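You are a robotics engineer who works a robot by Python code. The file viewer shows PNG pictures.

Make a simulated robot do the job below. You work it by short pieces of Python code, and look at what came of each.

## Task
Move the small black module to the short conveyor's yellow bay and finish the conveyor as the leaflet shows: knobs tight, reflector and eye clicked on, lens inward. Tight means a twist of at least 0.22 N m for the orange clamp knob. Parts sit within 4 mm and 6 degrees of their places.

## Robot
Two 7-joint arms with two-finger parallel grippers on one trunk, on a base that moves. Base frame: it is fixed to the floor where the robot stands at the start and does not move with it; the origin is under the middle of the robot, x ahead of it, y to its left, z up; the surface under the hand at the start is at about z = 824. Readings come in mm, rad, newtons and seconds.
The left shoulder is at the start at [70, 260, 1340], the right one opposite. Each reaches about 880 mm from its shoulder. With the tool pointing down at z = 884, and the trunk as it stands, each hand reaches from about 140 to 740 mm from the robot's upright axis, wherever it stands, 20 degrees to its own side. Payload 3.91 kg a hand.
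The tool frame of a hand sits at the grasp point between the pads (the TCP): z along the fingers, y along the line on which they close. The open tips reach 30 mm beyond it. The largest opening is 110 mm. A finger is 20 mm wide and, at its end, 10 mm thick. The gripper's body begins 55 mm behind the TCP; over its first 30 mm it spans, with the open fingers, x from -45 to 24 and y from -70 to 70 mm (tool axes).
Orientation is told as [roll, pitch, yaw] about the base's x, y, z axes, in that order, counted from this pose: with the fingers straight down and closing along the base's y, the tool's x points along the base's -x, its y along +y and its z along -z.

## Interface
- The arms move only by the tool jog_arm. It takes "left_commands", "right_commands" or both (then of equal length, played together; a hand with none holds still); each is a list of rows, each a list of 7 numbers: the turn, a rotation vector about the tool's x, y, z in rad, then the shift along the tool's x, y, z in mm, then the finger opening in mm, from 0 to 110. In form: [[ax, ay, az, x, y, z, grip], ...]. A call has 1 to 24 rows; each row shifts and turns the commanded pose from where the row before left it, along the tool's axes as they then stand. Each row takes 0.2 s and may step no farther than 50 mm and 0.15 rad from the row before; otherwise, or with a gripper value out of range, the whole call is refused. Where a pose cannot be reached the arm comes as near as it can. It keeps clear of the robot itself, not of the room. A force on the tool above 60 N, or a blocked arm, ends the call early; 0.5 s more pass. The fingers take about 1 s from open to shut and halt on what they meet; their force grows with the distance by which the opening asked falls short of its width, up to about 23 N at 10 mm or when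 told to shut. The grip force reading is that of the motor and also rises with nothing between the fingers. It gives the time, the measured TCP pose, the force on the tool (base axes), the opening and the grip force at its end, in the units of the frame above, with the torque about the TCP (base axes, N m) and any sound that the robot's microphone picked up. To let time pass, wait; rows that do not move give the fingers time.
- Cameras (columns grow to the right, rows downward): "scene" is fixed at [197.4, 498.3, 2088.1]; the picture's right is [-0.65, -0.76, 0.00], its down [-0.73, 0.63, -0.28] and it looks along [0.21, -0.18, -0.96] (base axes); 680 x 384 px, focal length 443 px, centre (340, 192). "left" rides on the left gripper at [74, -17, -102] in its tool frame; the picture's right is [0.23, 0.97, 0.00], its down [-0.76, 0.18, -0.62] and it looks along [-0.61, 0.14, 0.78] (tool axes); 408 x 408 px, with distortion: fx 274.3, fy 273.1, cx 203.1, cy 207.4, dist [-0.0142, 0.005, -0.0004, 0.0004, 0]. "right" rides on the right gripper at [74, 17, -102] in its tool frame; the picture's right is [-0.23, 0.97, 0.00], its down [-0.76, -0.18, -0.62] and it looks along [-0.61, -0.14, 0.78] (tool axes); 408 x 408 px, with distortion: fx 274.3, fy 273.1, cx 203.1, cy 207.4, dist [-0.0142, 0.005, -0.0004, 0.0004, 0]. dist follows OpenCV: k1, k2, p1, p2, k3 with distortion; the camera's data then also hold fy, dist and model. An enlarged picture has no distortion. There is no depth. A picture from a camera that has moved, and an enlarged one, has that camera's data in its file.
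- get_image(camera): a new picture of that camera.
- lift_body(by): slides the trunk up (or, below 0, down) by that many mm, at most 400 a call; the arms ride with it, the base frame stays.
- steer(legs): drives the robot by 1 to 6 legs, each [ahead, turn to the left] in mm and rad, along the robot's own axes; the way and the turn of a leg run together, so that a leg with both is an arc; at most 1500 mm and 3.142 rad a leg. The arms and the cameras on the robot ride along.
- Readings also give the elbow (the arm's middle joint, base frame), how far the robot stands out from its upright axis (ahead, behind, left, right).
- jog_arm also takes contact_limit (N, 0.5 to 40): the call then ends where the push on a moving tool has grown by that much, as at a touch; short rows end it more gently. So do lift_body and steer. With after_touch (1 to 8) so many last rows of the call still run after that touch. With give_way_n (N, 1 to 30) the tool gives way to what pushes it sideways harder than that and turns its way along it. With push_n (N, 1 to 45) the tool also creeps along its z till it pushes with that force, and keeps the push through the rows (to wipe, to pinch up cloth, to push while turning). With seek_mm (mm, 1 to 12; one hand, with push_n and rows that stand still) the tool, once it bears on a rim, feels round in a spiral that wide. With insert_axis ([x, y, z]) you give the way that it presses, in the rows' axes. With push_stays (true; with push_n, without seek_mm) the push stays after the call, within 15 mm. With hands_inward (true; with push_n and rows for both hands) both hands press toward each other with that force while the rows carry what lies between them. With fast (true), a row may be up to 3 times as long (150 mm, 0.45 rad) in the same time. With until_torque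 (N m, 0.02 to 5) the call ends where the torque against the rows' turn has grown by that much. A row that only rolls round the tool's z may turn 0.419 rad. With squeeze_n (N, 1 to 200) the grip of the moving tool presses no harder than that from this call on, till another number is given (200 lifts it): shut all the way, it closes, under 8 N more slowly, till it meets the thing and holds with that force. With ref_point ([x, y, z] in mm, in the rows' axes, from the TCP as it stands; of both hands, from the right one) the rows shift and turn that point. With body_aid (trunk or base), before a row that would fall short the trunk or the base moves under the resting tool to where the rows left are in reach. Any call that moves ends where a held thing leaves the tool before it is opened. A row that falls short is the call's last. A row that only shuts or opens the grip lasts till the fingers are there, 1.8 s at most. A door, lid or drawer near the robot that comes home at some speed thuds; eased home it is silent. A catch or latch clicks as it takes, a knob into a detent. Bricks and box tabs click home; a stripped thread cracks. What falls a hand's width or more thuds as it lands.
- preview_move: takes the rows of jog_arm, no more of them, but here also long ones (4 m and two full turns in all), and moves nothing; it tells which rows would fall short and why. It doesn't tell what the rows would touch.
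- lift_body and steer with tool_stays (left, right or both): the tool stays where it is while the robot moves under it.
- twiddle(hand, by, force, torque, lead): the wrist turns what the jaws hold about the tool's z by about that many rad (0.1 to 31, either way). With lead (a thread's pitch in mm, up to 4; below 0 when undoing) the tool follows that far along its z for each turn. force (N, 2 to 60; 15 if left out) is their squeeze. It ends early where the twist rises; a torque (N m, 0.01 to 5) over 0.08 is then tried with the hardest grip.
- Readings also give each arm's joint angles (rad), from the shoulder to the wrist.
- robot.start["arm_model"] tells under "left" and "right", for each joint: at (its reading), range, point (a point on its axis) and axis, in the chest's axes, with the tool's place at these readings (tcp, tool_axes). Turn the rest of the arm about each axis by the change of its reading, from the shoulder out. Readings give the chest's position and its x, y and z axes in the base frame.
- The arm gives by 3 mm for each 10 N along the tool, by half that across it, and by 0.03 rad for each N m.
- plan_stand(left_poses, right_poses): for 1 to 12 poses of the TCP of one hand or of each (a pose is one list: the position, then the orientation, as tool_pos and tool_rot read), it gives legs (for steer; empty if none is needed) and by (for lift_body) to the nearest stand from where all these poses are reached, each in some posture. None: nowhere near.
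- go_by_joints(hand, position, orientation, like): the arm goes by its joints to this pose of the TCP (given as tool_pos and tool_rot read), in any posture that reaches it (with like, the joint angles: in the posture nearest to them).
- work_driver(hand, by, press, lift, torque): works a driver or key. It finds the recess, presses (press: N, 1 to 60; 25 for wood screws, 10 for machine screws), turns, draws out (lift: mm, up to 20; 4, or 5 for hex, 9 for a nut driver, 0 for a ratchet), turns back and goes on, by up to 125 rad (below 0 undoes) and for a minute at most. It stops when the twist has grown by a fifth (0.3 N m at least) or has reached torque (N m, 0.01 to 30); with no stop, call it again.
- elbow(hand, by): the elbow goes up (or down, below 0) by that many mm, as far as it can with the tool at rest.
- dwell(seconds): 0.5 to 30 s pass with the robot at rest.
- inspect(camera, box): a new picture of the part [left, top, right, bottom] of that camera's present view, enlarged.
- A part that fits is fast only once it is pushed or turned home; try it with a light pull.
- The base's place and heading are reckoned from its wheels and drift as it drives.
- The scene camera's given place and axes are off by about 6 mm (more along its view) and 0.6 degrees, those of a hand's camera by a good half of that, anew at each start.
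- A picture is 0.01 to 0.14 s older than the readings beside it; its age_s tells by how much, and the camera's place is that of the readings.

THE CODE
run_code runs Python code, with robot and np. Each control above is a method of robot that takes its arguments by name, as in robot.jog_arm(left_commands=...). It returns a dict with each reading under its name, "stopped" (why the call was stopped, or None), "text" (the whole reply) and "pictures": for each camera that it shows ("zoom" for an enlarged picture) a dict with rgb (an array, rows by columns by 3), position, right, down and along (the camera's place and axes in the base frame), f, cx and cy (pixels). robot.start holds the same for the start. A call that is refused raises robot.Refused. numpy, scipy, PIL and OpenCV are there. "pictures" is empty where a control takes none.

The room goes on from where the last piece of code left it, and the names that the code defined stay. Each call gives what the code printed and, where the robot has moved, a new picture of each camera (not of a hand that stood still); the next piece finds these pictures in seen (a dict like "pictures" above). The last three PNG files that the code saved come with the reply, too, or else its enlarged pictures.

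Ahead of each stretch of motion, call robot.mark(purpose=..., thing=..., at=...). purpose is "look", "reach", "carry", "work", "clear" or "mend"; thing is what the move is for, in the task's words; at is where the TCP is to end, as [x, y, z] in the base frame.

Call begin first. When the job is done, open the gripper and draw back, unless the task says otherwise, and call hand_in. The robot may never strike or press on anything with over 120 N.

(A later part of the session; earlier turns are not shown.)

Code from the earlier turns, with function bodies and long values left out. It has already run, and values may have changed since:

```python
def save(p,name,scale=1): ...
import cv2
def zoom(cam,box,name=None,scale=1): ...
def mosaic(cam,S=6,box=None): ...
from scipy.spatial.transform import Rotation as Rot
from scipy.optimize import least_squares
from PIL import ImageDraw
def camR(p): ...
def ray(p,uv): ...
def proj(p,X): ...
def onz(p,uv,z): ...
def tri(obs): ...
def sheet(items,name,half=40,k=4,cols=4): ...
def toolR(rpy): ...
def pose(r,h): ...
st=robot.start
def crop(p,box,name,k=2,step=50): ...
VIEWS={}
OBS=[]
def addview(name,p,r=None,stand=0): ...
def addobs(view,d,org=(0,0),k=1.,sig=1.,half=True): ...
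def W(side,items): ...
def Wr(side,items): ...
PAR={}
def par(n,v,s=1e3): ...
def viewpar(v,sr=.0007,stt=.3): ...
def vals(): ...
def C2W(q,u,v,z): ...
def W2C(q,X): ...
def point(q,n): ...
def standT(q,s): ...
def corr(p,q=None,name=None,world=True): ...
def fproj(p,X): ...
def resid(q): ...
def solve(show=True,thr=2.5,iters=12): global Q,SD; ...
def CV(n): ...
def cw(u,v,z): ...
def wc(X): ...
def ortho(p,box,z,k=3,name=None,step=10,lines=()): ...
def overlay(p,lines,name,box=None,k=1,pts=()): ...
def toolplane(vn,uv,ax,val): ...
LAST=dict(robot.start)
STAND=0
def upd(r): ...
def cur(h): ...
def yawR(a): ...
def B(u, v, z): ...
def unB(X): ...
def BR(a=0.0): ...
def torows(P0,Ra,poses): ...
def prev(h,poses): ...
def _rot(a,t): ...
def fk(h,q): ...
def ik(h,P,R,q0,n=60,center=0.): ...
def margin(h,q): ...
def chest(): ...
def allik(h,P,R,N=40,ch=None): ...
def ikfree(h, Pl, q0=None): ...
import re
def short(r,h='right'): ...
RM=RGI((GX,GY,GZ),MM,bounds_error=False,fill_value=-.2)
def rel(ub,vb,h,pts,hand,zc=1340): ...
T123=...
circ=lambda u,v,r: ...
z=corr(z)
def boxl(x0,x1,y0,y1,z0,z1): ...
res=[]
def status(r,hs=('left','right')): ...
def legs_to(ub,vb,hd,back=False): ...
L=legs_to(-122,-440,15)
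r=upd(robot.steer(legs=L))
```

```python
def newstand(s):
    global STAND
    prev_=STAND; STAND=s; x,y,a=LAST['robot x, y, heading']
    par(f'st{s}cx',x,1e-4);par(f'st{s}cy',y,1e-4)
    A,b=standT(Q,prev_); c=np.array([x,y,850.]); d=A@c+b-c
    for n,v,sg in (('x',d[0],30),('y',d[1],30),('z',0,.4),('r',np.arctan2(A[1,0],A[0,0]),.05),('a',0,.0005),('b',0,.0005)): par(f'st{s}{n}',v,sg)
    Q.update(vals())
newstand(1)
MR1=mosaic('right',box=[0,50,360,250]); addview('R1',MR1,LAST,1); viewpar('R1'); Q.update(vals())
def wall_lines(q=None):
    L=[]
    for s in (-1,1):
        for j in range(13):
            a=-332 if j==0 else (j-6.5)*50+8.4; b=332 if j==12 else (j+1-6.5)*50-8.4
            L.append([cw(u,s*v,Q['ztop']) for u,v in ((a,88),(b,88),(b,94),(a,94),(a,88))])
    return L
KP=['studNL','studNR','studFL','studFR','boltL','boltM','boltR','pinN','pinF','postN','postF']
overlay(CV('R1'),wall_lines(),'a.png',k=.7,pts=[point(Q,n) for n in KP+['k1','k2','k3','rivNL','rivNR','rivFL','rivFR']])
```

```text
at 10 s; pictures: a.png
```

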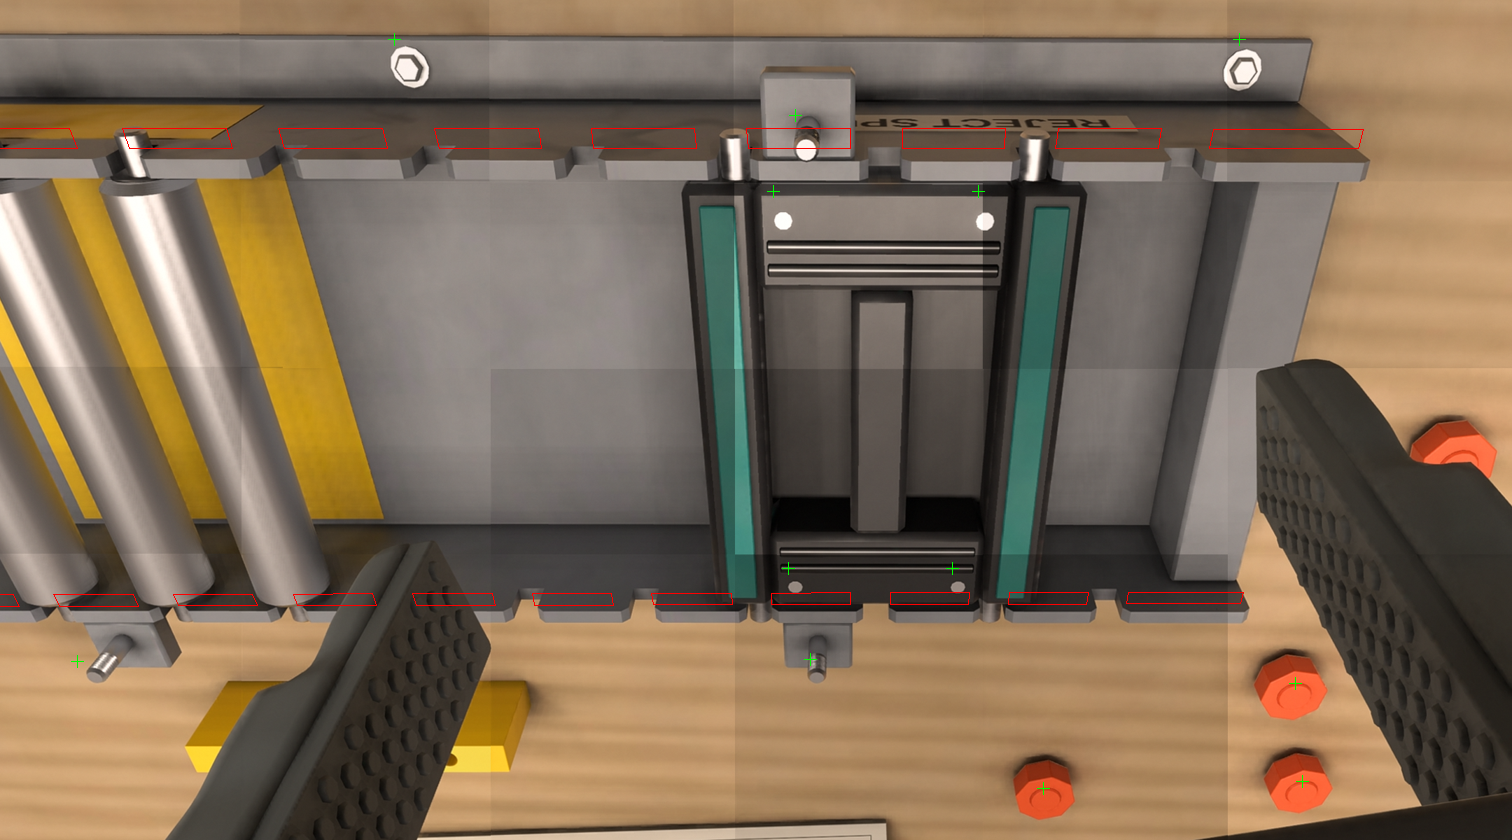

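```python
addobs('R1',dict(boltM=(409,67),boltL=(1242.5,69.5),studNL=(806,150),studFL=(817.5,676),studFR=(96,675),rivNR=(783,221),rivNL=(985,221.5),rivFR=(795,587),rivFL=(958,587),k1=(1046,798),k2=(1302,789.5),k3=(1294,695.5)),k=.7,sig=1.3)
EOBS={}
_resid0=resid
def resid(q):
    out=[_resid0(q)]
    for vn,(X,uv,nr,sig) in EOBS.items():
        c=corr(VIEWS[vn],q,vn); Wd=C2W(q,X[:,0],X[:,1],X[:,2]+q['ztop']).T
        t=(Wd-c['position'])@c['R']; pr=np.stack([c['cx']+c['f']*t[:,0]/t[:,2],c['cy']+c['f']*t[:,1]/t[:,2]],1)
        out.append(np.stack([((pr-uv)*nr).sum(1)/sig,np.zeros(len(X))],1))
    return np.vstack(out)
from scipy.ndimage import map_coordinates, gaussian_filter1d
def edge_find(c,A,Bp,rad_mm=1.0,minc=2.5):
    # strongest colour step across the projected segment A-B (world); returns midpoint px, normal, offset px, strength, px/mm
    a,b=proj(c,A),proj(c,Bp); d=b-a; Ln=np.linalg.norm(d)
    if Ln<4 or ((A-c['position'])@c['R'])[2]<20: return None
    d/=Ln; n=np.array([-d[1],d[0]]); s=c['f']/(((A+Bp)/2-c['position'])@c['R'])[2]
    r=max(3.,rad_mm*s); offs=np.arange(-r-3,r+3.01,.5); ts=np.linspace(0,1,12)
    pts=a+np.outer(ts,b-a)[:,None,:]+offs[None,:,None]*n
    H,Wd=c['rgb'].shape[:2]
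    if pts.min()<2 or pts[...,0].max()>Wd-3 or pts[...,1].max()>H-3: return None
    im=cv2.remap(c['rgb'],pts[...,0].astype(np.float32),pts[...,1].astype(np.float32),cv2.INTER_LINEAR).astype(float)
    if (im.sum(-1)==0).any(): return None
    g=gaussian_filter1d(im,2.,axis=1,order=1)*2; gm=np.linalg.norm(g.mean(0),axis=-1)
    core=np.abs(offs)<=r; i=np.argmax(gm*core)
    if gm[i]<minc or not(core[i-1] and core[i+1]): return None
    gi=g[:,i]@(g.mean(0)[i]/gm[i])
    if gi.min()<.25*gm[i]: return None
    o=offs[i]+.5*.5*(gm[i-1]-gm[i+1])/(gm[i-1]-2*gm[i]+gm[i+1])
    return (a+b)/2+o*n,n,o,gm[i],s
def wall_edges():
    E=[]
    for s in (-1,1):
        for j in range(13):
            a=-332.1 if j==0 else (j-6.5)*50+8.4; b=332.1 if j==12 else (j+1-6.5)*50-8.4
            for v in (87.9,93.9): E+=[((a+2,s*v,0),((a+b)/2-1,s*v,0)),(((a+b)/2+1,s*v,0),(b-2,s*v,0))]
            for u in (a,b): E.append(((u,s*88.9,0),(u,s*92.9,0)))
    return np.array(E,float)
WE=wall_edges()
def fit_edges(vn,rad=1.,name=None,k=.7,sigmm=.3):
    c=CV(vn); X=[];UV=[];N=[];SG=[];O=[]
    for a,b in WE:
        e=edge_find(c,cw(a[0],a[1],Q['ztop']+a[2]),cw(b[0],b[1],Q['ztop']+b[2]),rad)
        if e: X.append((a+b)/2);UV.append(e[0]);N.append(e[1]);SG.append(max(1.,sigmm*e[4]));O.append(e[2]/e[4])
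    if len(X)==0: print(vn,'no edges'); return
    EOBS[vn]=(np.array(X),np.array(UV),np.array(N),np.array(SG)); print(vn,len(X),'edges, median |off| mm',np.median(np.abs(O)).round(2))
    if name:
        im=overlay(c,wall_lines(),None,k=k); d=ImageDraw.Draw(im)
        for uv in UV: a=(uv+.5)*k-.5; d.ellipse([a[0]-1.5,a[1]-1.5,a[0]+1.5,a[1]+1.5],fill='lime')
        im.save(name)
KEY=['x0','y0','psi','ztop','zb','zs','zp','zk','zh','zriv','mu','mv']
def show(keys): print('; '.join(f"{n}={Q[n]:.5g}~{SD[n]:.2g}" for n in keys))
def camkeys(h): return [f'{h}{a}{i}' for a in 'rt' for i in range(3)]
def stkeys(s): return [f'st{s}{a}' for a in 'xyzrab']
solve(False); fit_edges('R1',1.2,'a.png'); solve(False); show(KEY+camkeys('right')+stkeys(1))
```

```text
its 3 rms 0.6782114642857859
  out L0 wFi_3R [1.69 3.52]
  out L0 wFi_3L [1.2  4.32]
  out L0 wFi_2R [-0.72  3.88]
R1 92 edges, median |off| mm 0.23
its 2 rms 0.6000567480310671
  out L0 wFi_3R [1.61 3.76]
  out L0 wFi_3L [1.16 4.62]
  out L0 wFi_2R [-0.7  4.3]
  out L0 wFi_EL [0.54 4.32]
  out S0 wNo_ER [-1.61  0.69]
  out R1 studFR [-2.47  2.58]
  out R1 k2 [-0.83  3.89]
x0=453.55~0.6; y0=206.82~0.3; psi=-1.8856~0.00095; ztop=898.51~0.93; zb=821.75~0.97; zs=923.33~0.95; zp=908.74~0.99; zk=837.56~1.3; zh=867.92~1; zriv=898.87~1.3; mu=-175~0.1; mv=0.2927~0.34; rightr0=0.00082704~0.00092; rightr1=0.0082171~0.00096; rightr2=-0.0023339~0.00092; rightt0=0.093693~0.2; rightt1=-4.3758~0.36; rightt2=-4.5142~1; st1x=-10.827~0.54; st1y=-0.3148~0.59; st1z=0.034459~0.31; st1r=0.0025141~0.001; st1a=-0.00023293~0.00047; st1b=-0.00014875~0.00046
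at 10 s; pictures: a.png
```

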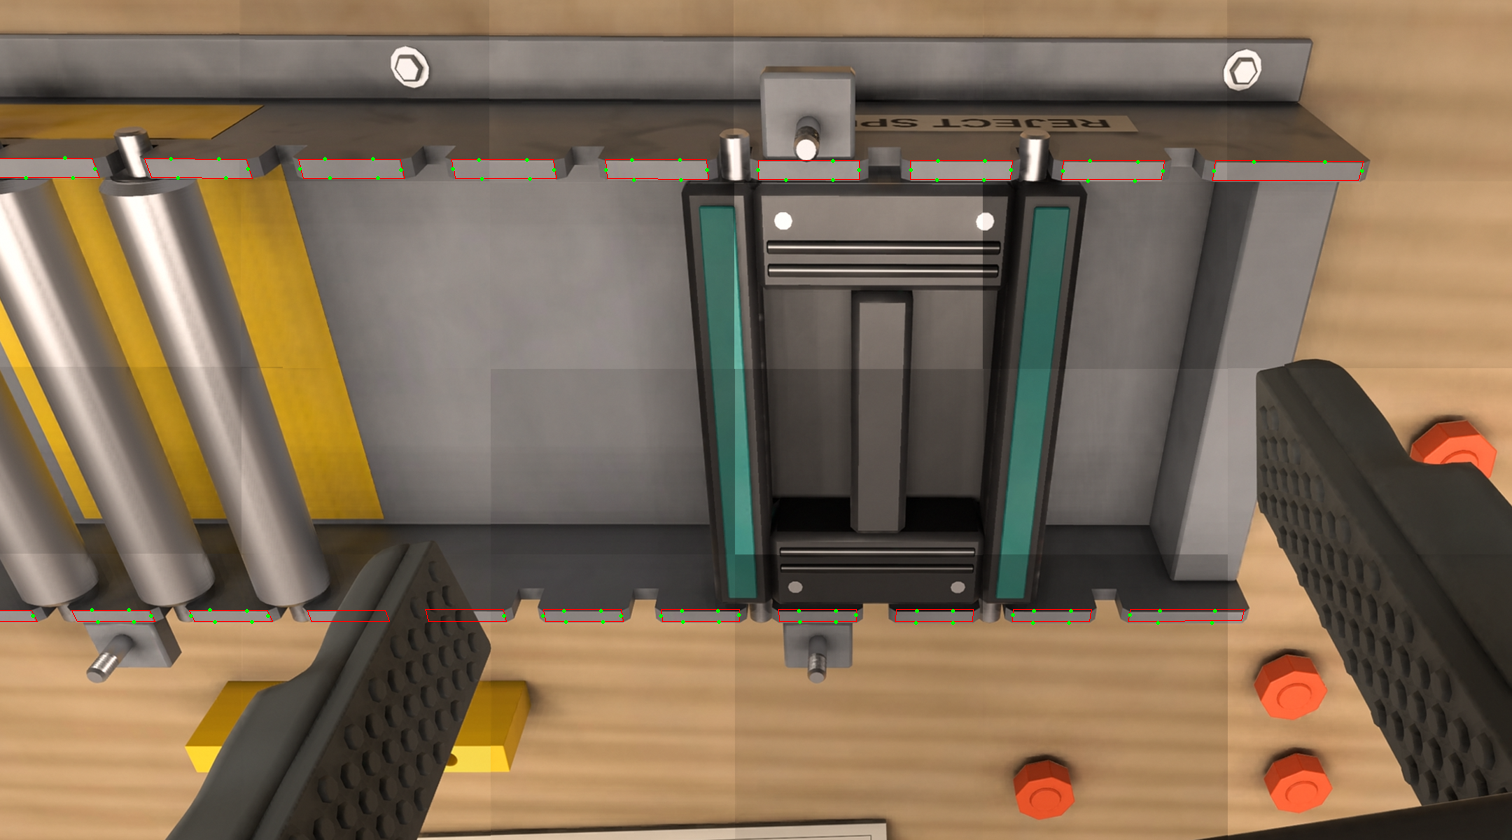

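```python
ML1=mosaic('left',box=[0,0,240,260]); addview('L1',ML1,LAST,1); viewpar('L1'); Q.update(vals())
def curve(pts,blend=40.):
    pts=[np.array(p,float) for p in pts]; pts=[p for i,p in enumerate(pts) if i==0 or np.linalg.norm(p-pts[i-1])>1e-6]
    if len(pts)==1: return np.array([pts[0],pts[0]+[0,0,1e-6]])
    out=[pts[0]]; n=len(pts)
    for i in range(1,n-1):
        a,b,c=pts[i-1],pts[i],pts[i+1]; la,lc=np.linalg.norm(a-b),np.linalg.norm(c-b)
        ra=min(blend,la*(.75 if i==1 else .5)); rc=min(blend,lc*(.75 if i==n-2 else .5))
        p0,p2=b+(a-b)/la*ra,b+(c-b)/lc*rc
        for t in np.linspace(0,1,15): out.append((1-t)**2*p0+2*t*(1-t)*b+t*t*p2)
    out.append(pts[-1]); return np.array(out)
def plan(h,way,R=None,turn=None,grip=None,g0=None,vmax=46.,blend=40.,rwin=(0,1),gwin=(0,1),v0=20.,v1=12.,acc=16.,start=None):
    # way: points in the reckoned frame; R: end orientation; turn: signed yaw to pass through (for turns near 180 degrees)
    P0,Ra=start or cur(h); C=curve([P0]+list(way),blend); s=np.r_[0,np.cumsum(np.linalg.norm(np.diff(C,axis=0),axis=1))]; Ltot=s[-1]
    R=Ra if R is None else R
    if turn is None: yaw=0.
    else:
        D=R@Ra.T; yaw=np.arctan2(D[1,0],D[0,0]); yaw+=2*np.pi*round((turn-yaw)/(2*np.pi))
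    rest=Rot.from_matrix(R@(Rot.from_rotvec([0,0,yaw]).as_matrix()@Ra).T).as_rotvec(); ang=abs(yaw)+np.linalg.norm(rest)
    sa,sb=rwin[0]*Ltot,rwin[1]*Ltot; vr=.143*(sb-sa)/max(ang,1e-6)
    ss=np.linspace(0,Ltot,400); v=np.minimum(np.minimum(np.sqrt(v0**2+2*acc*ss),np.sqrt(v1**2+2*acc*(Ltot-ss))),vmax)
    m=min(vr,vmax); v=np.minimum(v,np.sqrt(m*m+2*acc*np.maximum(0,np.maximum(sa-ss,ss-sb))))
    T=np.r_[0,np.cumsum(np.diff(ss)/((v[1:]+v[:-1])/2))]; N=max(1,int(np.ceil(T[-1]-1e-6))); sk=np.interp(np.arange(1,N+1)*T[-1]/N,T,ss)
    g0=GRIP[h] if g0 is None else g0; grip=g0 if grip is None else grip; out=[]
    for x in sk:
        P=np.array([np.interp(x,s,C[:,i]) for i in range(3)]); f=np.clip((x-sa)/(sb-sa),0,1); fg=np.clip((x/Ltot-gwin[0])/(gwin[1]-gwin[0]),0,1)
        out.append((P,Rot.from_rotvec(rest*f).as_matrix()@Rot.from_rotvec([0,0,yaw*f]).as_matrix()@Ra,g0+(grip-g0)*fg))
    return out
GRIP=dict(left=110.,right=110.)
def run(h,poses,check=True,**kw):
    rows=torows(*cur(h),poses); n=len(rows); k=int(np.ceil(n/24)); r=None
    for i in range(k):
        part=rows[i*n//k:(i+1)*n//k]
        if check:
            pv=robot.preview_move(**{h+'_commands':part})['text']
            if 'every row is in reach' not in pv: print('NOT RUN:',pv); return None
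        r=upd(robot.jog_arm(**{h+'_commands':part},**kw)); GRIP[h]=part[-1][6]
        if r['stopped']: print('STOPPED',r['stopped']); break
    return r
def pvw(h,poses):
    if len(poses)>24: poses=[poses[i] for i in np.linspace(0,len(poses)-1,24).round().astype(int)]
    return prev(h,poses)['text']
RF=lambda: BR(np.pi)
ps=plan('right',[B(75,0,1040),B(75,0,975)],R=RF(),turn=-3.4,grip=42,blend=60,gwin=(.3,.9))
print(len(ps),pvw('right',ps))
print(pvw('right',ps[1::2]+[(B(*x),RF(),42) for x in [(75,0,905),(-275,0,905),(175,0,980),(378,0,872),(628,0,872),(628,0,980),(-225,0,980)]]))
```

```text
24 every row is in reach
every row is in reach
at 10 s; pictures: scene, 171_zoom.png, 172_zoom.png, 173_zoom.png
```

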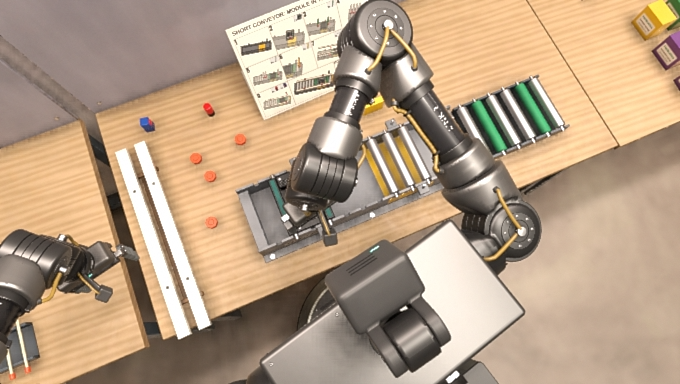

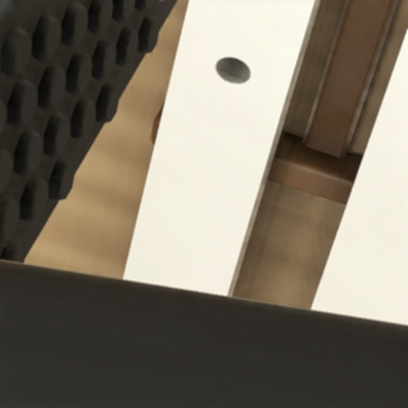

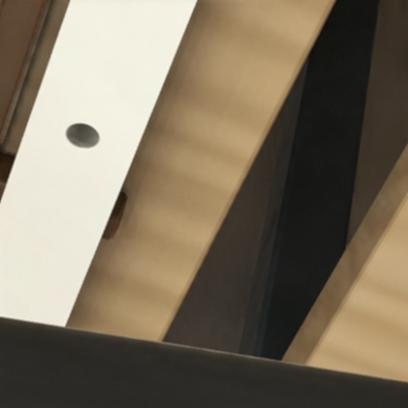

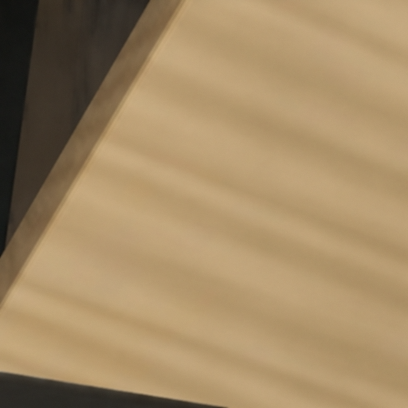

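```python
robot.mark(purpose='reach',thing='steel roller in the yellow bay',at=B(75,0,905).tolist())
r=run('right',ps); status(r,['right'])
def look(h,name,S=3,box=None,rad=1.5,fit=True,img='a.png',k=1):
    M=mosaic(h,S=S,box=box or [0,0,408,272]); addview(name,M,LAST,STAND); viewpar(name); Q.update(vals())
    if fit: fit_edges(name,rad,img,k=k)
    elif img: save(M,img,k)
look('right','R2')
```

```text
t 15.9 stopped: None
right uvz [ 75.26   1.18 974.76] rot [0.006, 0.001, 3.136] F [0.4, -0.7, 0.1] T [0.0, 0.02, 0.01] w 41.6 g 0.1 q [1.62, 0.77, -2.12, 2.24, -1.14, -0.27, 0.07]
  | right joints allow a turn about the tool's z of: [2.793, -2.967]
R2 5 edges, median |off| mm 0.98
at 16 s; pictures: scene, right, a.png
```

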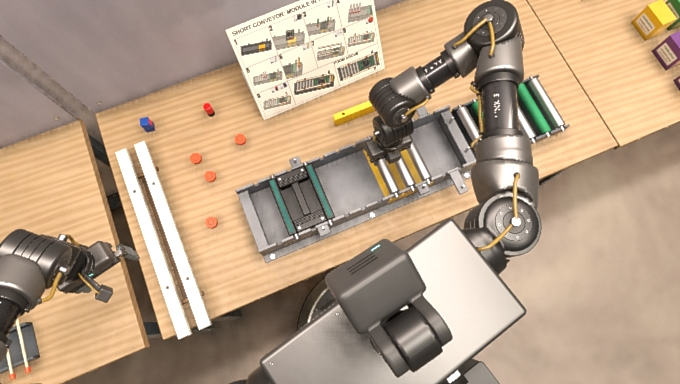

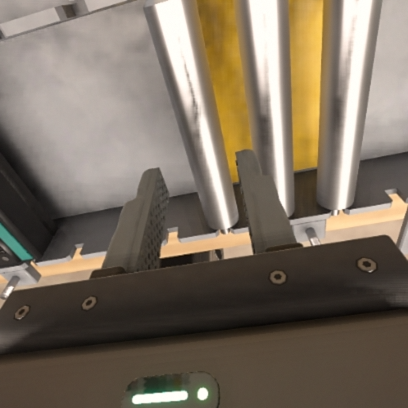

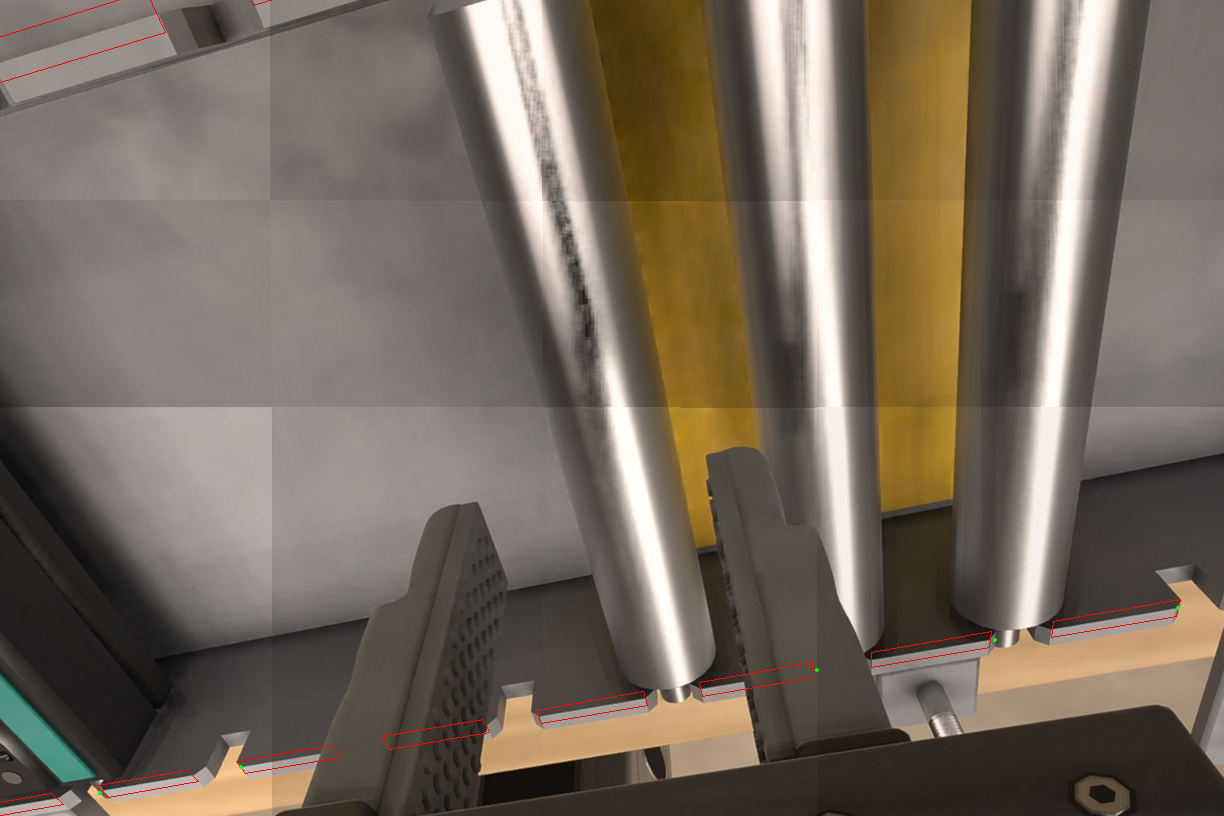

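```python
EOBS.pop('R2',None)
addobs('R2',{'wFi_6L':(178,54),'wFo_6L':(155,10),'wFi_5R':(10,104),'wNi_7R':(538,716),'wNo_7R':(542,728),'wNi_8L':(644,698),'wNo_8L':(648,711),'wNi_10R':(1051,629),'wNo_10R':(1050,643),'wNi_11L':(1178,608),'wNo_11L':(1174,622)},sig=2)
addobs('R2',{'fg+-':(476,502),'fg--':(508,582),'fg++':(706,455)},sig=1.2)
solve(False); fit_edges('R2',1.2,'a.png',k=1); solve(False); show(KEY+camkeys('right')+stkeys(1)+['fa','fb','fc']); show([f'{v}{a}{i}' for v in ('R0','R1','R2') for a in 'rt' for i in range(3)])
for n in ('R0','R1','R2'):
    P,R=VIEWS[n]['tool']; print(n,R.T@(VIEWS[n]['position']-P),np.round(Rot.from_matrix(R.T@camR(VIEWS[n])).as_rotvec(),4).tolist())
```

```text
its 7 rms 8.15364166039879
  out L0 wFi_3R [1.74 3.71]
  out L0 wFi_3L [1.25 4.56]
  out L0 wFi_2R [-0.55  4.3 ]
  out L0 wFi_EL [0.79 4.46]
  out S0 wNo_ER [-1.67  0.7 ]
  out R1 k2 [-0.94  4.35]
  out R2 wFi_6L [-219.24   78.88]
  out R2 wFo_6L [-218.8    86.86]
  out R2 wFi_5R [-197.76   72.49]
  out R2 wNi_7R [ 6.92 -1.52]
  out R2 wNo_7R [ 8.08 -0.29]
  out R2 wNi_8L [ 6.17 -1.2 ]
  out R2 wNo_8L [ 5.91 -0.48]
  out R2 fg+- [ 3.91 -3.68]
  out R2 fg-- [ 2.06 -2.44]
  out R2 fg++ [ 1.41 -3.44]
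R2 25 edges, median |off| mm 0.28
its 6 rms 7.980529657916859
  out L0 wFi_3R [1.75 3.71]
  out L0 wFi_3L [1.27 4.56]
  out L0 wFi_2R [-0.53  4.29]
  out L0 wFi_EL [0.82 4.44]
  out S0 wNo_ER [-1.68  0.69]
  out R1 studFR [-2.28  2.34]
  out R1 k2 [-0.94  4.28]
  out R2 wFi_6L [-224.24   77.65]
  out R2 wFo_6L [-224.01   85.47]
  out R2 wFi_5R [-203.2    71.59]
  out R2 wNi_7R [ 5.48 -1.19]
  out R2 wNo_7R [6.68 0.05]
  out R2 wNi_8L [ 4.93 -1.03]
  out R2 fg+- [ 4.02 -3.75]
  out R2 fg-- [ 2.14 -2.49]
  out R2 fg++ [ 1.25 -3.44]
x0=451.89~0.37; y0=206.83~0.29; psi=-1.8871~0.00089; ztop=899.99~0.63; zb=823.22~0.7; zs=924.88~0.66; zp=910.4~0.7; zk=838.95~1.1; zh=868.9~0.8; zriv=900.23~1.1; mu=-175.01~0.1; mv=0.35049~0.34; rightr0=0.0032559~0.0009; rightr1=0.0063976~0.00084; rightr2=-0.0016307~0.00087; rightt0=0.46871~0.17; rightt1=-4.0543~0.35; rightt2=-6.8519~0.56; st1x=-9.8646~0.48; st1y=-0.73182~0.49; st1z=0.60655~0.29; st1r=0.0036227~0.00097; st1a=-0.0004442~0.00041; st1b=-0.001107~0.00045; fa=9.532~0.085; fb=0.58058~0.16; fc=30.109~0.48
R0r0=0.00032233~0.00058; R0r1=-0.00018958~0.00062; R0r2=0.00038948~0.00066; R0t0=0.075533~0.28; R0t1=-0.066035~0.26; R0t2=-0.19513~0.24; R1r0=-1.0003e-06~0.00058; R1r1=1.1332e-05~0.00062; R1r2=-0.0010457~0.00063; R1t0=-0.18728~0.28; R1t1=-0.36185~0.26; R1t2=-0.71016~0.23; R2r0=0.00067043~0.00063; R2r1=-0.00044865~0.00067; R2r2=0.00033721~0.0006; R2t0=0.18667~0.28; R2t1=0.36162~0.26; R2t2=1.0513~0.23
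R0 [  73.5    17.7  -102.28] [-0.4773, -0.6051, 1.7235]
R1 [  73.98   18.18 -101.5 ] [-0.4788, -0.6031, 1.7225]
R2 [  72.47   16.68 -101.78] [-0.4783, -0.6038, 1.7227]
at 16 s; pictures: a.png
```

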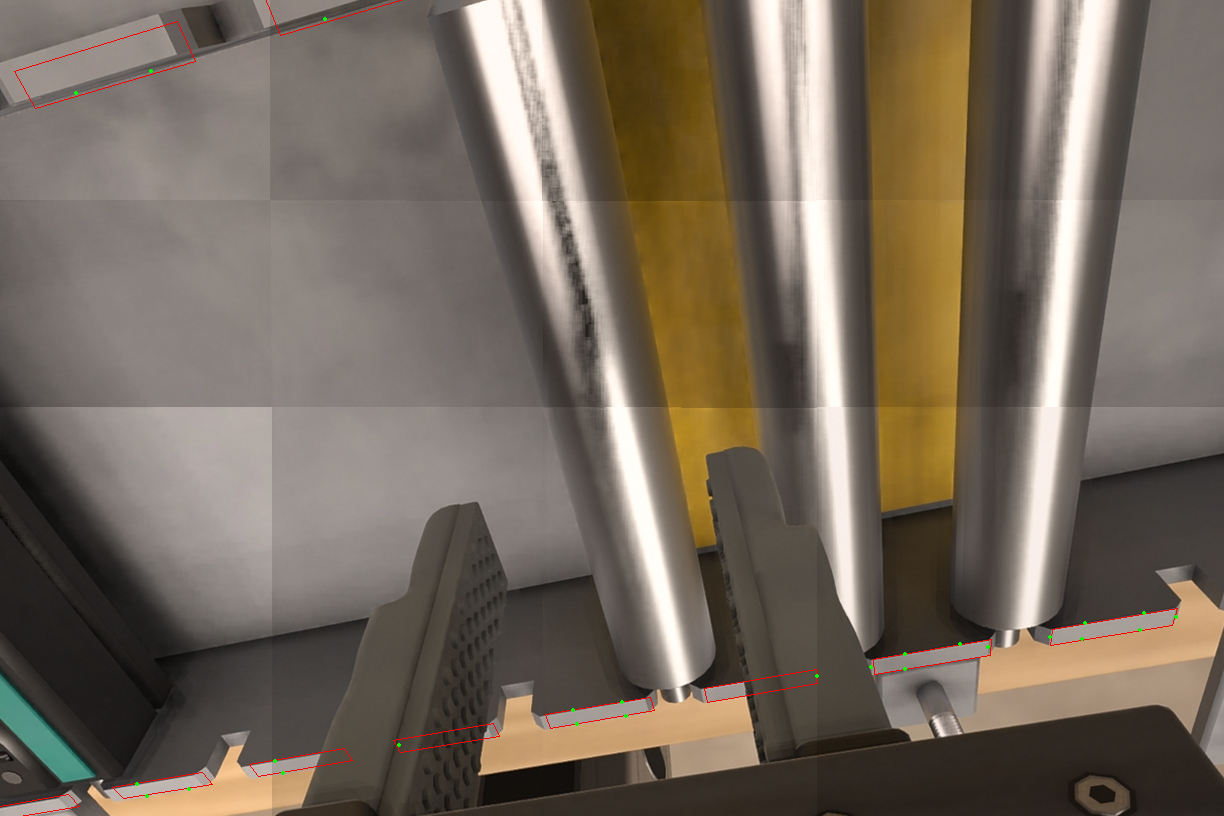

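```python
ren={'wFi_6L':'wFi_7L','wFo_6L':'wFo_7L','wFi_5R':'wFi_6R'}
OBS[:]=[(v,ren.get(n,n) if v=='R2' else n,uv,s) for v,n,uv,s in OBS]
CAMT=dict(right=np.array([73.6,17.4,-101.9]),left=np.array([73.6,-17.4,-101.9]))
CAMR={h:pose(st,h)[1].T@camR(st['pictures'][h]) for h in ('left','right')}
CAMR['right']=Rot.from_matrix([VIEWS[n]['tool'][1].T@camR(VIEWS[n]) for n in ('R0','R1','R2')]).mean().as_matrix()
Mi=np.diag([1,-1,1.]); CAMR['left']=Mi@CAMR['right']@np.diag([-1,1,1.]); print(CAMR['left']-pose(st,'left')[1].T@camR(st['pictures']['left']))
def toolfromcam(v):
    R=camR(v)@CAMR[v['cam']].T; return v['position']-R@CAMT[v['cam']],R
_addview=addview
def addview(name,p,r=None,stand=0):
    v=_addview(name,p,r,stand)
    if 'tool' in v: v['toolread']=v['tool']; v['tool']=toolfromcam(v)
    return v
for n,v in VIEWS.items():
    if 'tool' in v:
        v['toolread']=v['tool']; v['tool']=toolfromcam(v)
        for i in range(3): PAR[f'{n}t{i}'][2]=.5; PAR[f'{n}r{i}'][2]=.001
viewpar.__defaults__=(.001,.5)
EOBS.pop('R2'); solve(False); fit_edges('R2',1.2,'a.png',k=1); solve(False); show(KEY+camkeys('right')+stkeys(1)+['fa','fb','fc']); show([f'{v}{a}{i}' for v in ('R0','R1','R2') for a in 'rt' for i in range(3)])
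for n in ('R0','R1','R2'): print(n,VIEWS[n]['toolread'][0]-VIEWS[n]['tool'][0])
status(r,['right'])
```

```text
[[ 0. -0.  0.]
 [-0. -0.  0.]
 [-0. -0. -0.]]
its 2 rms 0.6089381148165938
  out L0 wFi_3R [1.71 3.75]
  out L0 wFi_3L [1.22 4.58]
  out L0 wFi_2R [-0.59  4.25]
  out L0 wFi_EL [0.64 4.19]
  out S0 wNo_ER [-1.63  0.7 ]
  out R1 studFR [-2.39  2.53]
  out R1 k2 [-0.78  4.03]
R2 34 edges, median |off| mm 0.14
its 2 rms 0.6006724415636207
  out L0 wFi_3R [1.68 3.77]
  out L0 wFi_3L [1.19 4.59]
  out L0 wFi_2R [-0.63  4.27]
  out L0 wFi_EL [0.58 4.2 ]
  out S0 wNo_ER [-1.61  0.7 ]
  out R1 studFR [-2.37  2.54]
  out R1 k2 [-0.73  4.04]
x0=452.25~0.49; y0=206.46~0.42; psi=-1.8863~0.0011; ztop=900.61~0.69; zb=823.79~0.76; zs=925.46~0.71; zp=910.9~0.75; zk=839.87~1.2; zh=869.92~0.85; zriv=900.94~1.1; mu=-174.99~0.1; mv=0.308~0.34; rightr0=0.00074146~0.00098; rightr1=0.0072838~0.001; rightr2=-0.0019387~0.001; rightt0=0.34458~0.19; rightt1=-3.9485~0.35; rightt2=-7.2314~0.61; st1x=-10.648~0.67; st1y=-1.1222~0.69; st1z=-0.032806~0.33; st1r=0.0027699~0.0012; st1a=-9.6177e-06~0.00043; st1b=-0.00010727~0.00046; fa=9.569~0.083; fb=0.69759~0.16; fc=30.131~0.48
R0r0=0.00047397~0.00076; R0r1=0.00056681~0.00083; R0r2=0.00037878~0.00092; R0t0=0.063853~0.44; R0t1=-0.52548~0.41; R0t2=-0.24711~0.34; R1r0=-0.00031599~0.00077; R1r1=-0.0003232~0.00083; R1r2=-0.00011034~0.00078; R1t0=-0.11666~0.45; R1t1=-0.016531~0.4; R1t2=-0.17437~0.34; R2r0=0.00041822~0.00081; R2r1=4.4353e-05~0.00094; R2r2=-5.1249e-05~0.00077; R2t0=0.11369~0.45; R2t1=0.016228~0.4; R2t2=0.12311~0.34
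R0 [-0.08 -0.14 -0.4 ]
R1 [ 0.29 -0.94  0.42]
R2 [ 0.86 -1.01  0.11]
t 15.9 stopped: None
right uvz [ 75.13   2.85 974.61] rot [0.006, 0.001, 3.137] F [0.4, -0.7, 0.1] T [0.0, 0.02, 0.01] w 41.6 g 0.1 q [1.62, 0.77, -2.12, 2.24, -1.14, -0.27, 0.07]
  | right joints allow a turn about the tool's z of: [2.793, -2.967]
at 16 s; pictures: a.png
```

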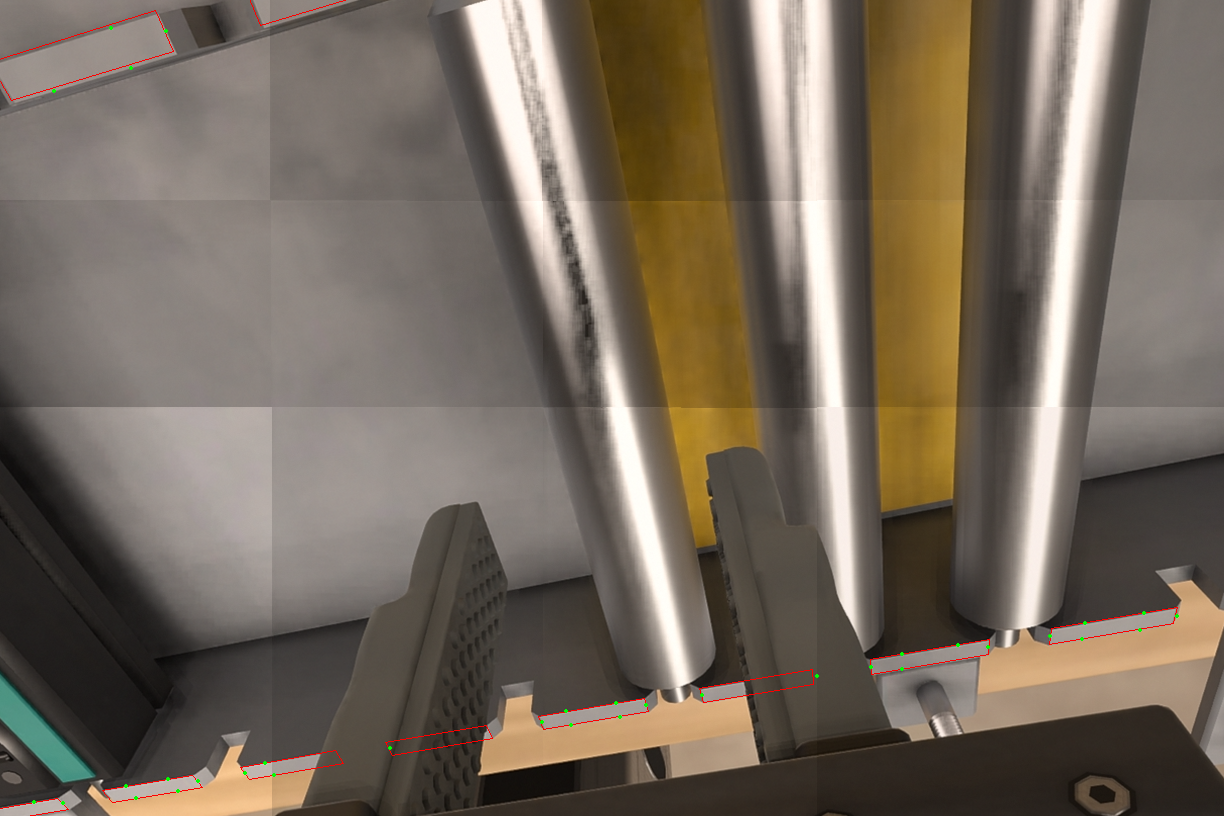

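```python
def onplane(c,uv,ax,val):
    o=wc(c['position']); d=wc(c['position']+ray(c,uv))-o; return o+d*(val-o[ax])/d[ax]
c=CV('R0')
for uv in [(482,219),(559,225),(835,247),(909,253)]: print('notch floor',onplane(c,np.array([900,850])+np.array(uv)/2-.25,1,87.9))
def fit_cyl(views,u,v0,z,rad=15,span=(-70,70),sr=2.5):
    rows=[]
    for c in views:
        o=wc(c['position'])
        for v in np.linspace(*span,8):
            d=np.array([u-o[0],z-o[2]]); D=np.linalg.norm(d); a0=np.arctan2(d[1],d[0]); da=np.arcsin(rad/D); Lt=np.sqrt(D*D-rad*rad)
            for s in (-1,1):
                t=np.array([o[0],o[2]])+Lt*np.array([np.cos(a0+s*da),np.sin(a0+s*da)])
                e=edge_find(c,cw(t[0],v-6,t[1]),cw(t[0],v+6,t[1]),sr,1.)
                if e:
                    dd=wc(c['position']+ray(c,e[0]))-o; n=np.array([-dd[2],dd[0]]); n/=np.linalg.norm(n); rows.append((n,n@[o[0],o[2]],np.sign(n@(t-[u,z])),v))
    f=lambda x:np.array([n@x[:2]+s*x[2]-b for n,b,s,v in rows])
    s=least_squares(f,[u,z,rad],loss='cauchy',f_scale=.3); return s.x,len(rows),np.median(np.abs(s.fun))
for u in (75,125,175): print(u,fit_cyl([CV(n) for n in ('R0','R1','R2','S0')],u,0,889))
MS1=mosaic('scene',box=[440,65,580,175]); addview('S1',MS1)
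for i in range(6): print('rack',fit_cyl([CV(n) for n in ('R0','S1')],378.6+50*i,0,856))
ortho(CV('S1'),[330,-130,680,130],856,4,'a.png')
ortho(CV('R1'),[-260,-100,-90,100],Q['zriv'],4,'b.png')
for a,b in [((860,303),(628,708)),((905,303),(694,708)),((860,529),(628,331)),((899,529),(694,331))]:
    X=cw(-340+b[0]/4,130-b[1]/4,899.6)
print([wc(tri([(CV('R1'),np.array(a)/.7),(CV('L0'),np.array(b))])[0]) for a,b in [((860,303),(1150,279)),((905,303),(1227,336)),((860,529),(913,745)),((899,529),(986,785))]])
```

```text
notch floor [280.45  87.9  883.99]
notch floor [269.58  87.9  883.95]
notch floor [230.38  87.9  883.94]
notch floor [219.8   87.9  883.96]
75 (array([ 75.06, 888.3 ,  14.92]), 53, np.float64(0.10537710664794986))
125 (array([124.97, 888.37,  14.91]), 52, np.float64(0.05881549370013772))
175 (array([175.01, 888.23,  14.91]), 46, np.float64(0.04798759745770331))
rack (array([380.35, 852.04,  14.98]), 24, np.float64(0.04330350437629704))
rack (array([430.47, 852.31,  15.02]), 24, np.float64(0.025664862439498393))
rack (array([467.59, 881.97,  13.66]), 19, np.float64(0.0476440563190863))
rack (array([515.67, 879.32,  13.92]), 24, np.float64(0.16218071886129337))
rack (array([563.16, 879.63,  14.67]), 20, np.float64(0.008776264951904977))
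rack (array([-197.46, 2086.05,   -0.  ]), 16, np.float64(5.684341886080802e-14))
[array([-167.22,  -47.79,  904.3 ]), array([-182.94,  -46.8 ,  901.62]), array([-167.5 ,   49.41,  896.65]), array([-183.59,   49.29,  896.83])]
at 16 s; pictures: a.png, b.png
```

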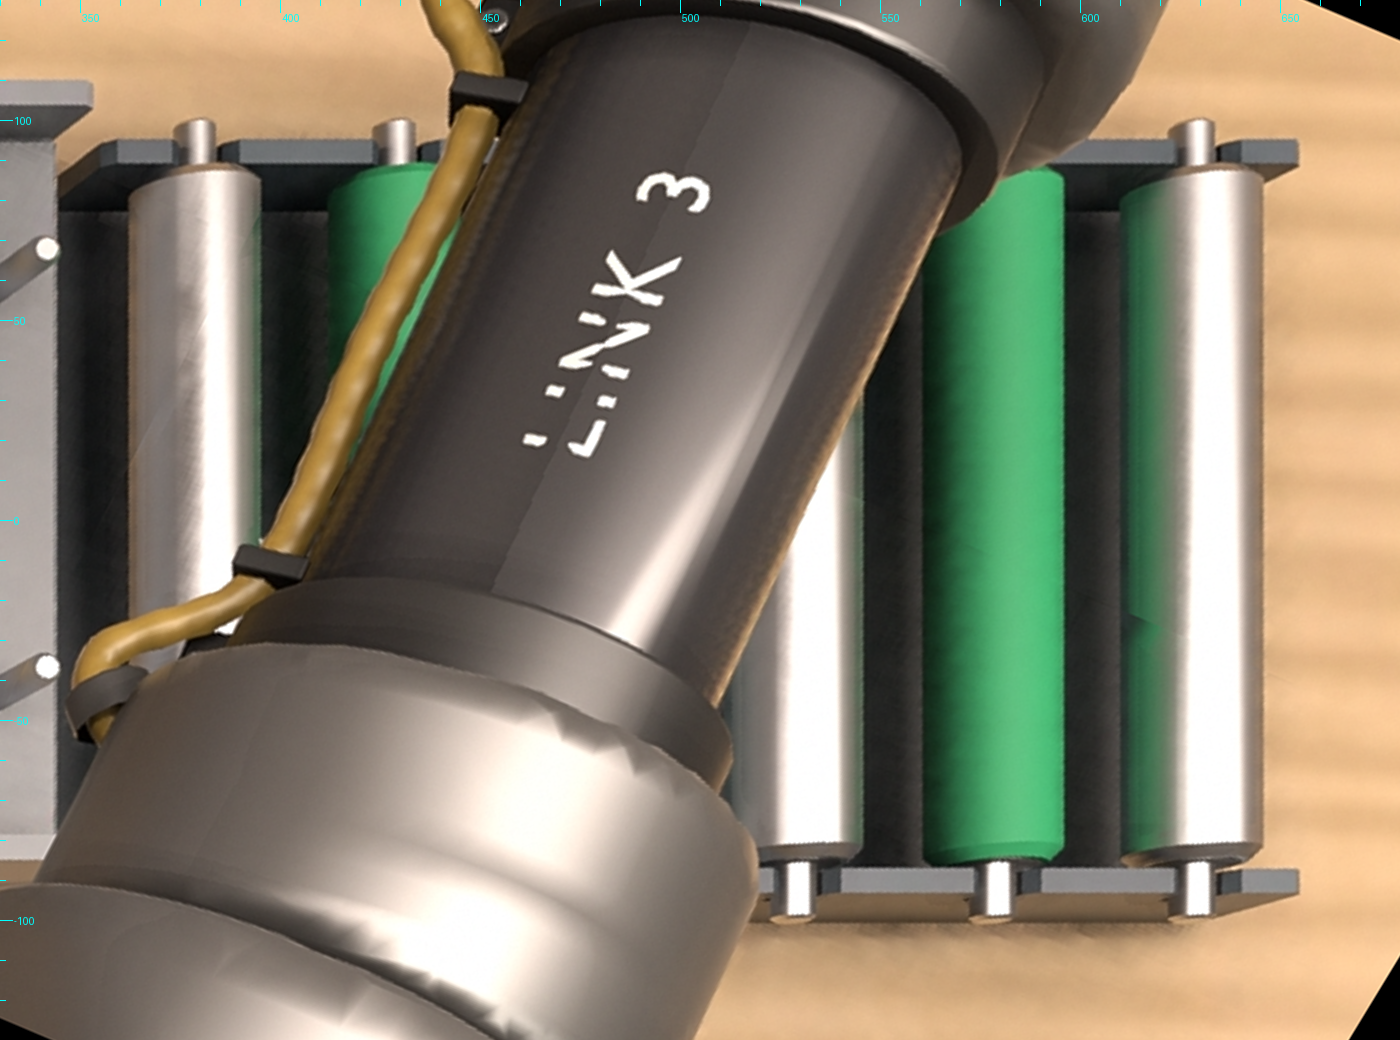

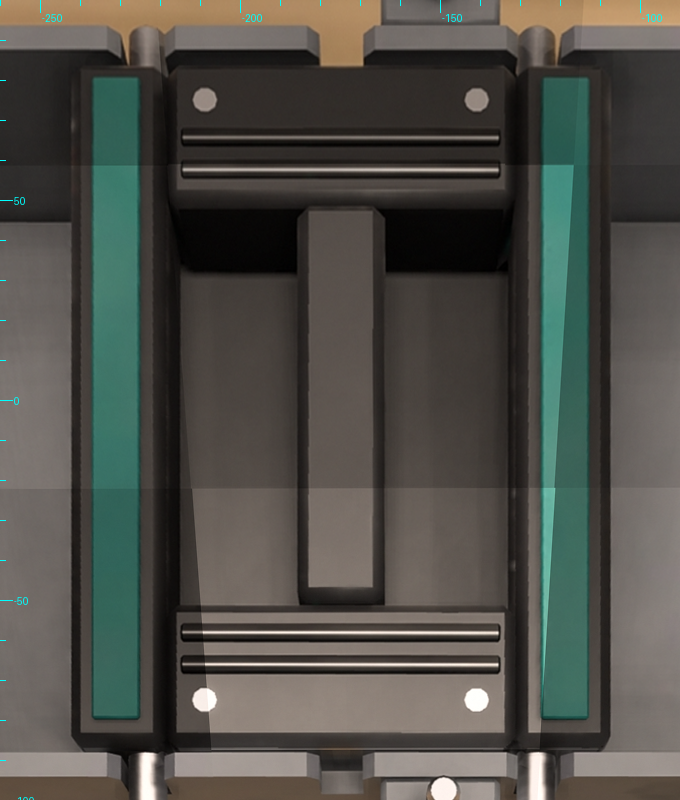

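```python
TP={}
def sync(h):
    # tool pose from the hand camera's place (less noisy), averaged with the reading
    p=robot.get_image(camera=h)['pictures'][h]; p['cam']=h; P,R=toolfromcam(p); TP[h]=(P,R); return P,R
def upd(r):
    LAST.update({k:v for k,v in r.items() if k!='pictures'}); TP.clear(); return r
def cur(h): return TP[h] if h in TP else sync(h)
def where(h,a=None):
    P,R=cur(h); Pr,Rr=pose(LAST,h); rv=Rot.from_matrix(R@BR().T).as_matrix()
    yaw=np.arctan2(rv[1,0],rv[0,0]); A,b=standT(Q,STAND); z=A@R[:,2]; zc=wc(cw(0,0,0)+z)
    print(f"{h} t={LAST['time_s']} uvz",unB(P).round(2),'read-cam',(Pr-P).round(1),'yaw %.4f lean u %.4f v %.4f'%(yaw,zc[0],zc[1]),'F',LAST[h+'_force'],'T',LAST[h+'_ft_torque'],'w',LAST[h+'_gripper_width'],'g',LAST[h+'_grip_force'])
def extra(r):
    if r is None: return
    for l in r['text'].split('\n'):
        if not re.match(r'(time_s|left_(tool|force:|ft_|grip|joint|elbow)|right_(tool|force:|ft_|grip|joint|elbow)|trunk travel|stands out|chest|robot x|\w+ joints allow)',l): print('  |',l)
def hold(ps,g,n=1): return ps+[(ps[-1][0],ps[-1][1],g)]*n
ZR=909.3
where('right')
ps=plan('right',[B(75,0,940),B(75,0,ZR)],R=RF(),grip=40,rwin=(0,.5),v1=8)
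r=run('right',hold(ps,16)); where('right'); extra(r)
```

```text
right t=15.9 uvz [ 74.45   1.71 974.49] read-cam [ 0.9 -1.   0.1] yaw 3.1376 lean u 0.0021 v -0.0029 F [0.4, -0.7, 0.1] T [0.0, 0.02, 0.01] w 41.6 g 0.1
right t=17.4 uvz [ 75.8   -0.69 909.41] read-cam [-0.8  0.2  0.5] yaw -3.1396 lean u 0.0024 v 0.0036 F [-0.2, -0.7, 0.7] T [-0.04, -0.03, -0.07] w 29.2 g 22.8
at 17 s; pictures: scene, right
```

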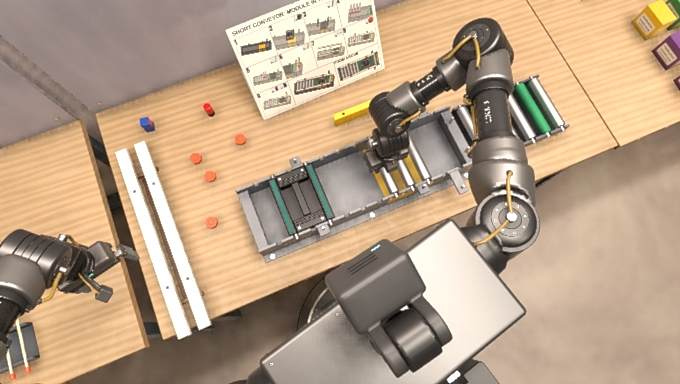

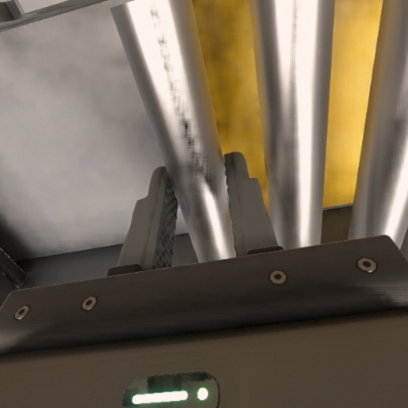

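```python
CMD={}
_run=run
def run(h,poses,check=True,**kw):
    P0,Ra=cur(h)
    if h not in CMD: CMD[h]=(P0.copy(),Ra.copy())
    r=_run(h,poses,check,**kw)
    if r is not None:
        if r['stopped']: CMD.pop(h)
        else:
            Pc,Rc=CMD[h]; Pn,Rn=poses[-1][:2]; CMD[h]=(Pc+Rc@Ra.T@(Pn-P0),Rc@Ra.T@Rn)
    return r
def cmdinfo(h):
    if h in CMD:
        P,R=cur(h); print('  meas-cmd',(unB(P)-unB(CMD[h][0])).round(2),np.round(Rot.from_matrix(R@CMD[h][1].T).as_rotvec(),4).tolist())
robot.mark(purpose='carry',thing='steel roller from the yellow bay to notch 6',at=B(-25,0,ZR).tolist())
v0=unB(cur('right')[0])[1]
ps=plan('right',[B(75,v0,962),B(-25,v0,962),B(-25,v0,932)],R=RF(),blend=25,v0=12)
print(len(ps)); r=run('right',ps); where('right'); cmdinfo('right'); extra(r)
look('right','R3',rad=1.5)
```

```text
6
right t=19.2 uvz [-24.36  -0.09 931.16] read-cam [-0.1  0.5  0.7] yaw -3.1370 lean u -0.0039 v -0.0024 F [2.3, 0.4, -2.0] T [0.02, -0.02, 0.04] w 29.2 g 23.2
  meas-cmd [ 0.64  0.6  -0.84] [0.0045, 0.0011, 0.0046]
R3 no edges
at 19 s; pictures: scene, right, 213_zoom.png, 214_zoom.png, 215_zoom.png
```

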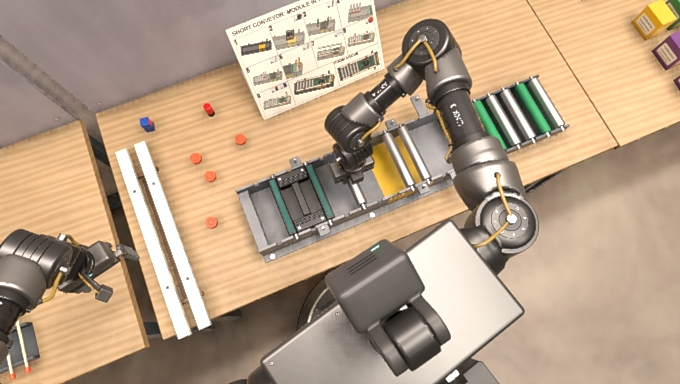

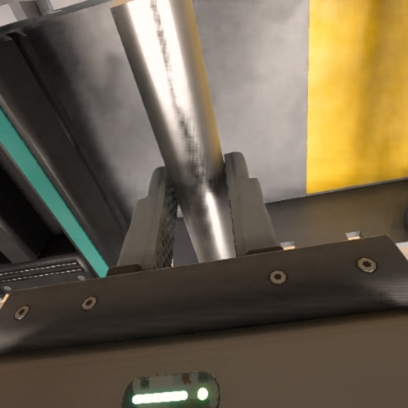

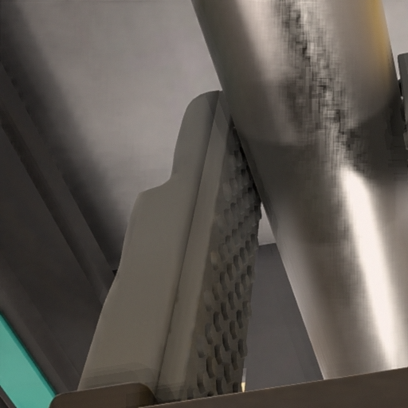

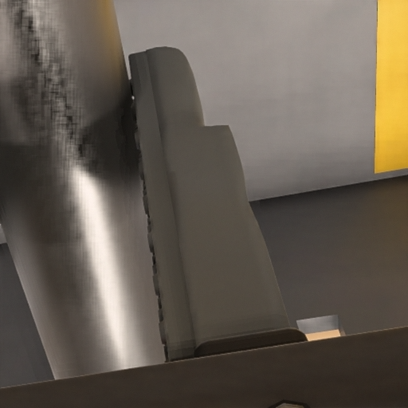

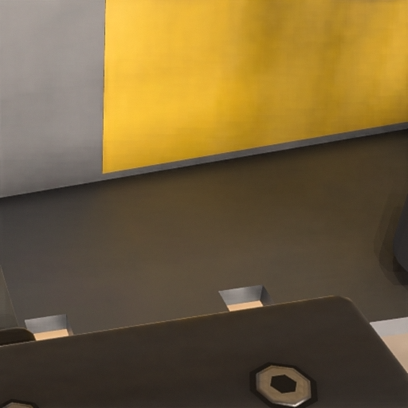

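```python
def sview(u0,v0,u1,v1,z,name='a.png',k=4,S=6,lines=()):
    c=CV('S0'); px=(proj(c,np.array([cw(u,v,z) for u in (u0,u1) for v in (v0,v1)]))-[c['cx'],c['cy']])/6+[340,192]
    box=[max(0,int(px[:,0].min())-1),max(0,int(px[:,1].min())-1),min(680,int(px[:,0].max())+2),min(384,int(px[:,1].max())+2)]
    M=corr(mosaic('scene',S=S,box=box)); ortho(M,[u0,v0,u1,v1],z,k,name,lines=lines); return M
M=sview(-90,-120,50,120,910,k=4,lines=[[(-25,-120),(-25,120)]])
overlay(CV('R3'),wall_lines()+[[cw(u+a,-87.9,Q['ztop']-16.65) for a in (-5.4,5.4)] for u in (-25,25,75)],'b.png')
print(robot.preview_move(right_commands=[[0,0,0,0,0,1,16]])['text'])
```

```text
every row is in reach
at 19 s; pictures: scene, a.png, b.png
```

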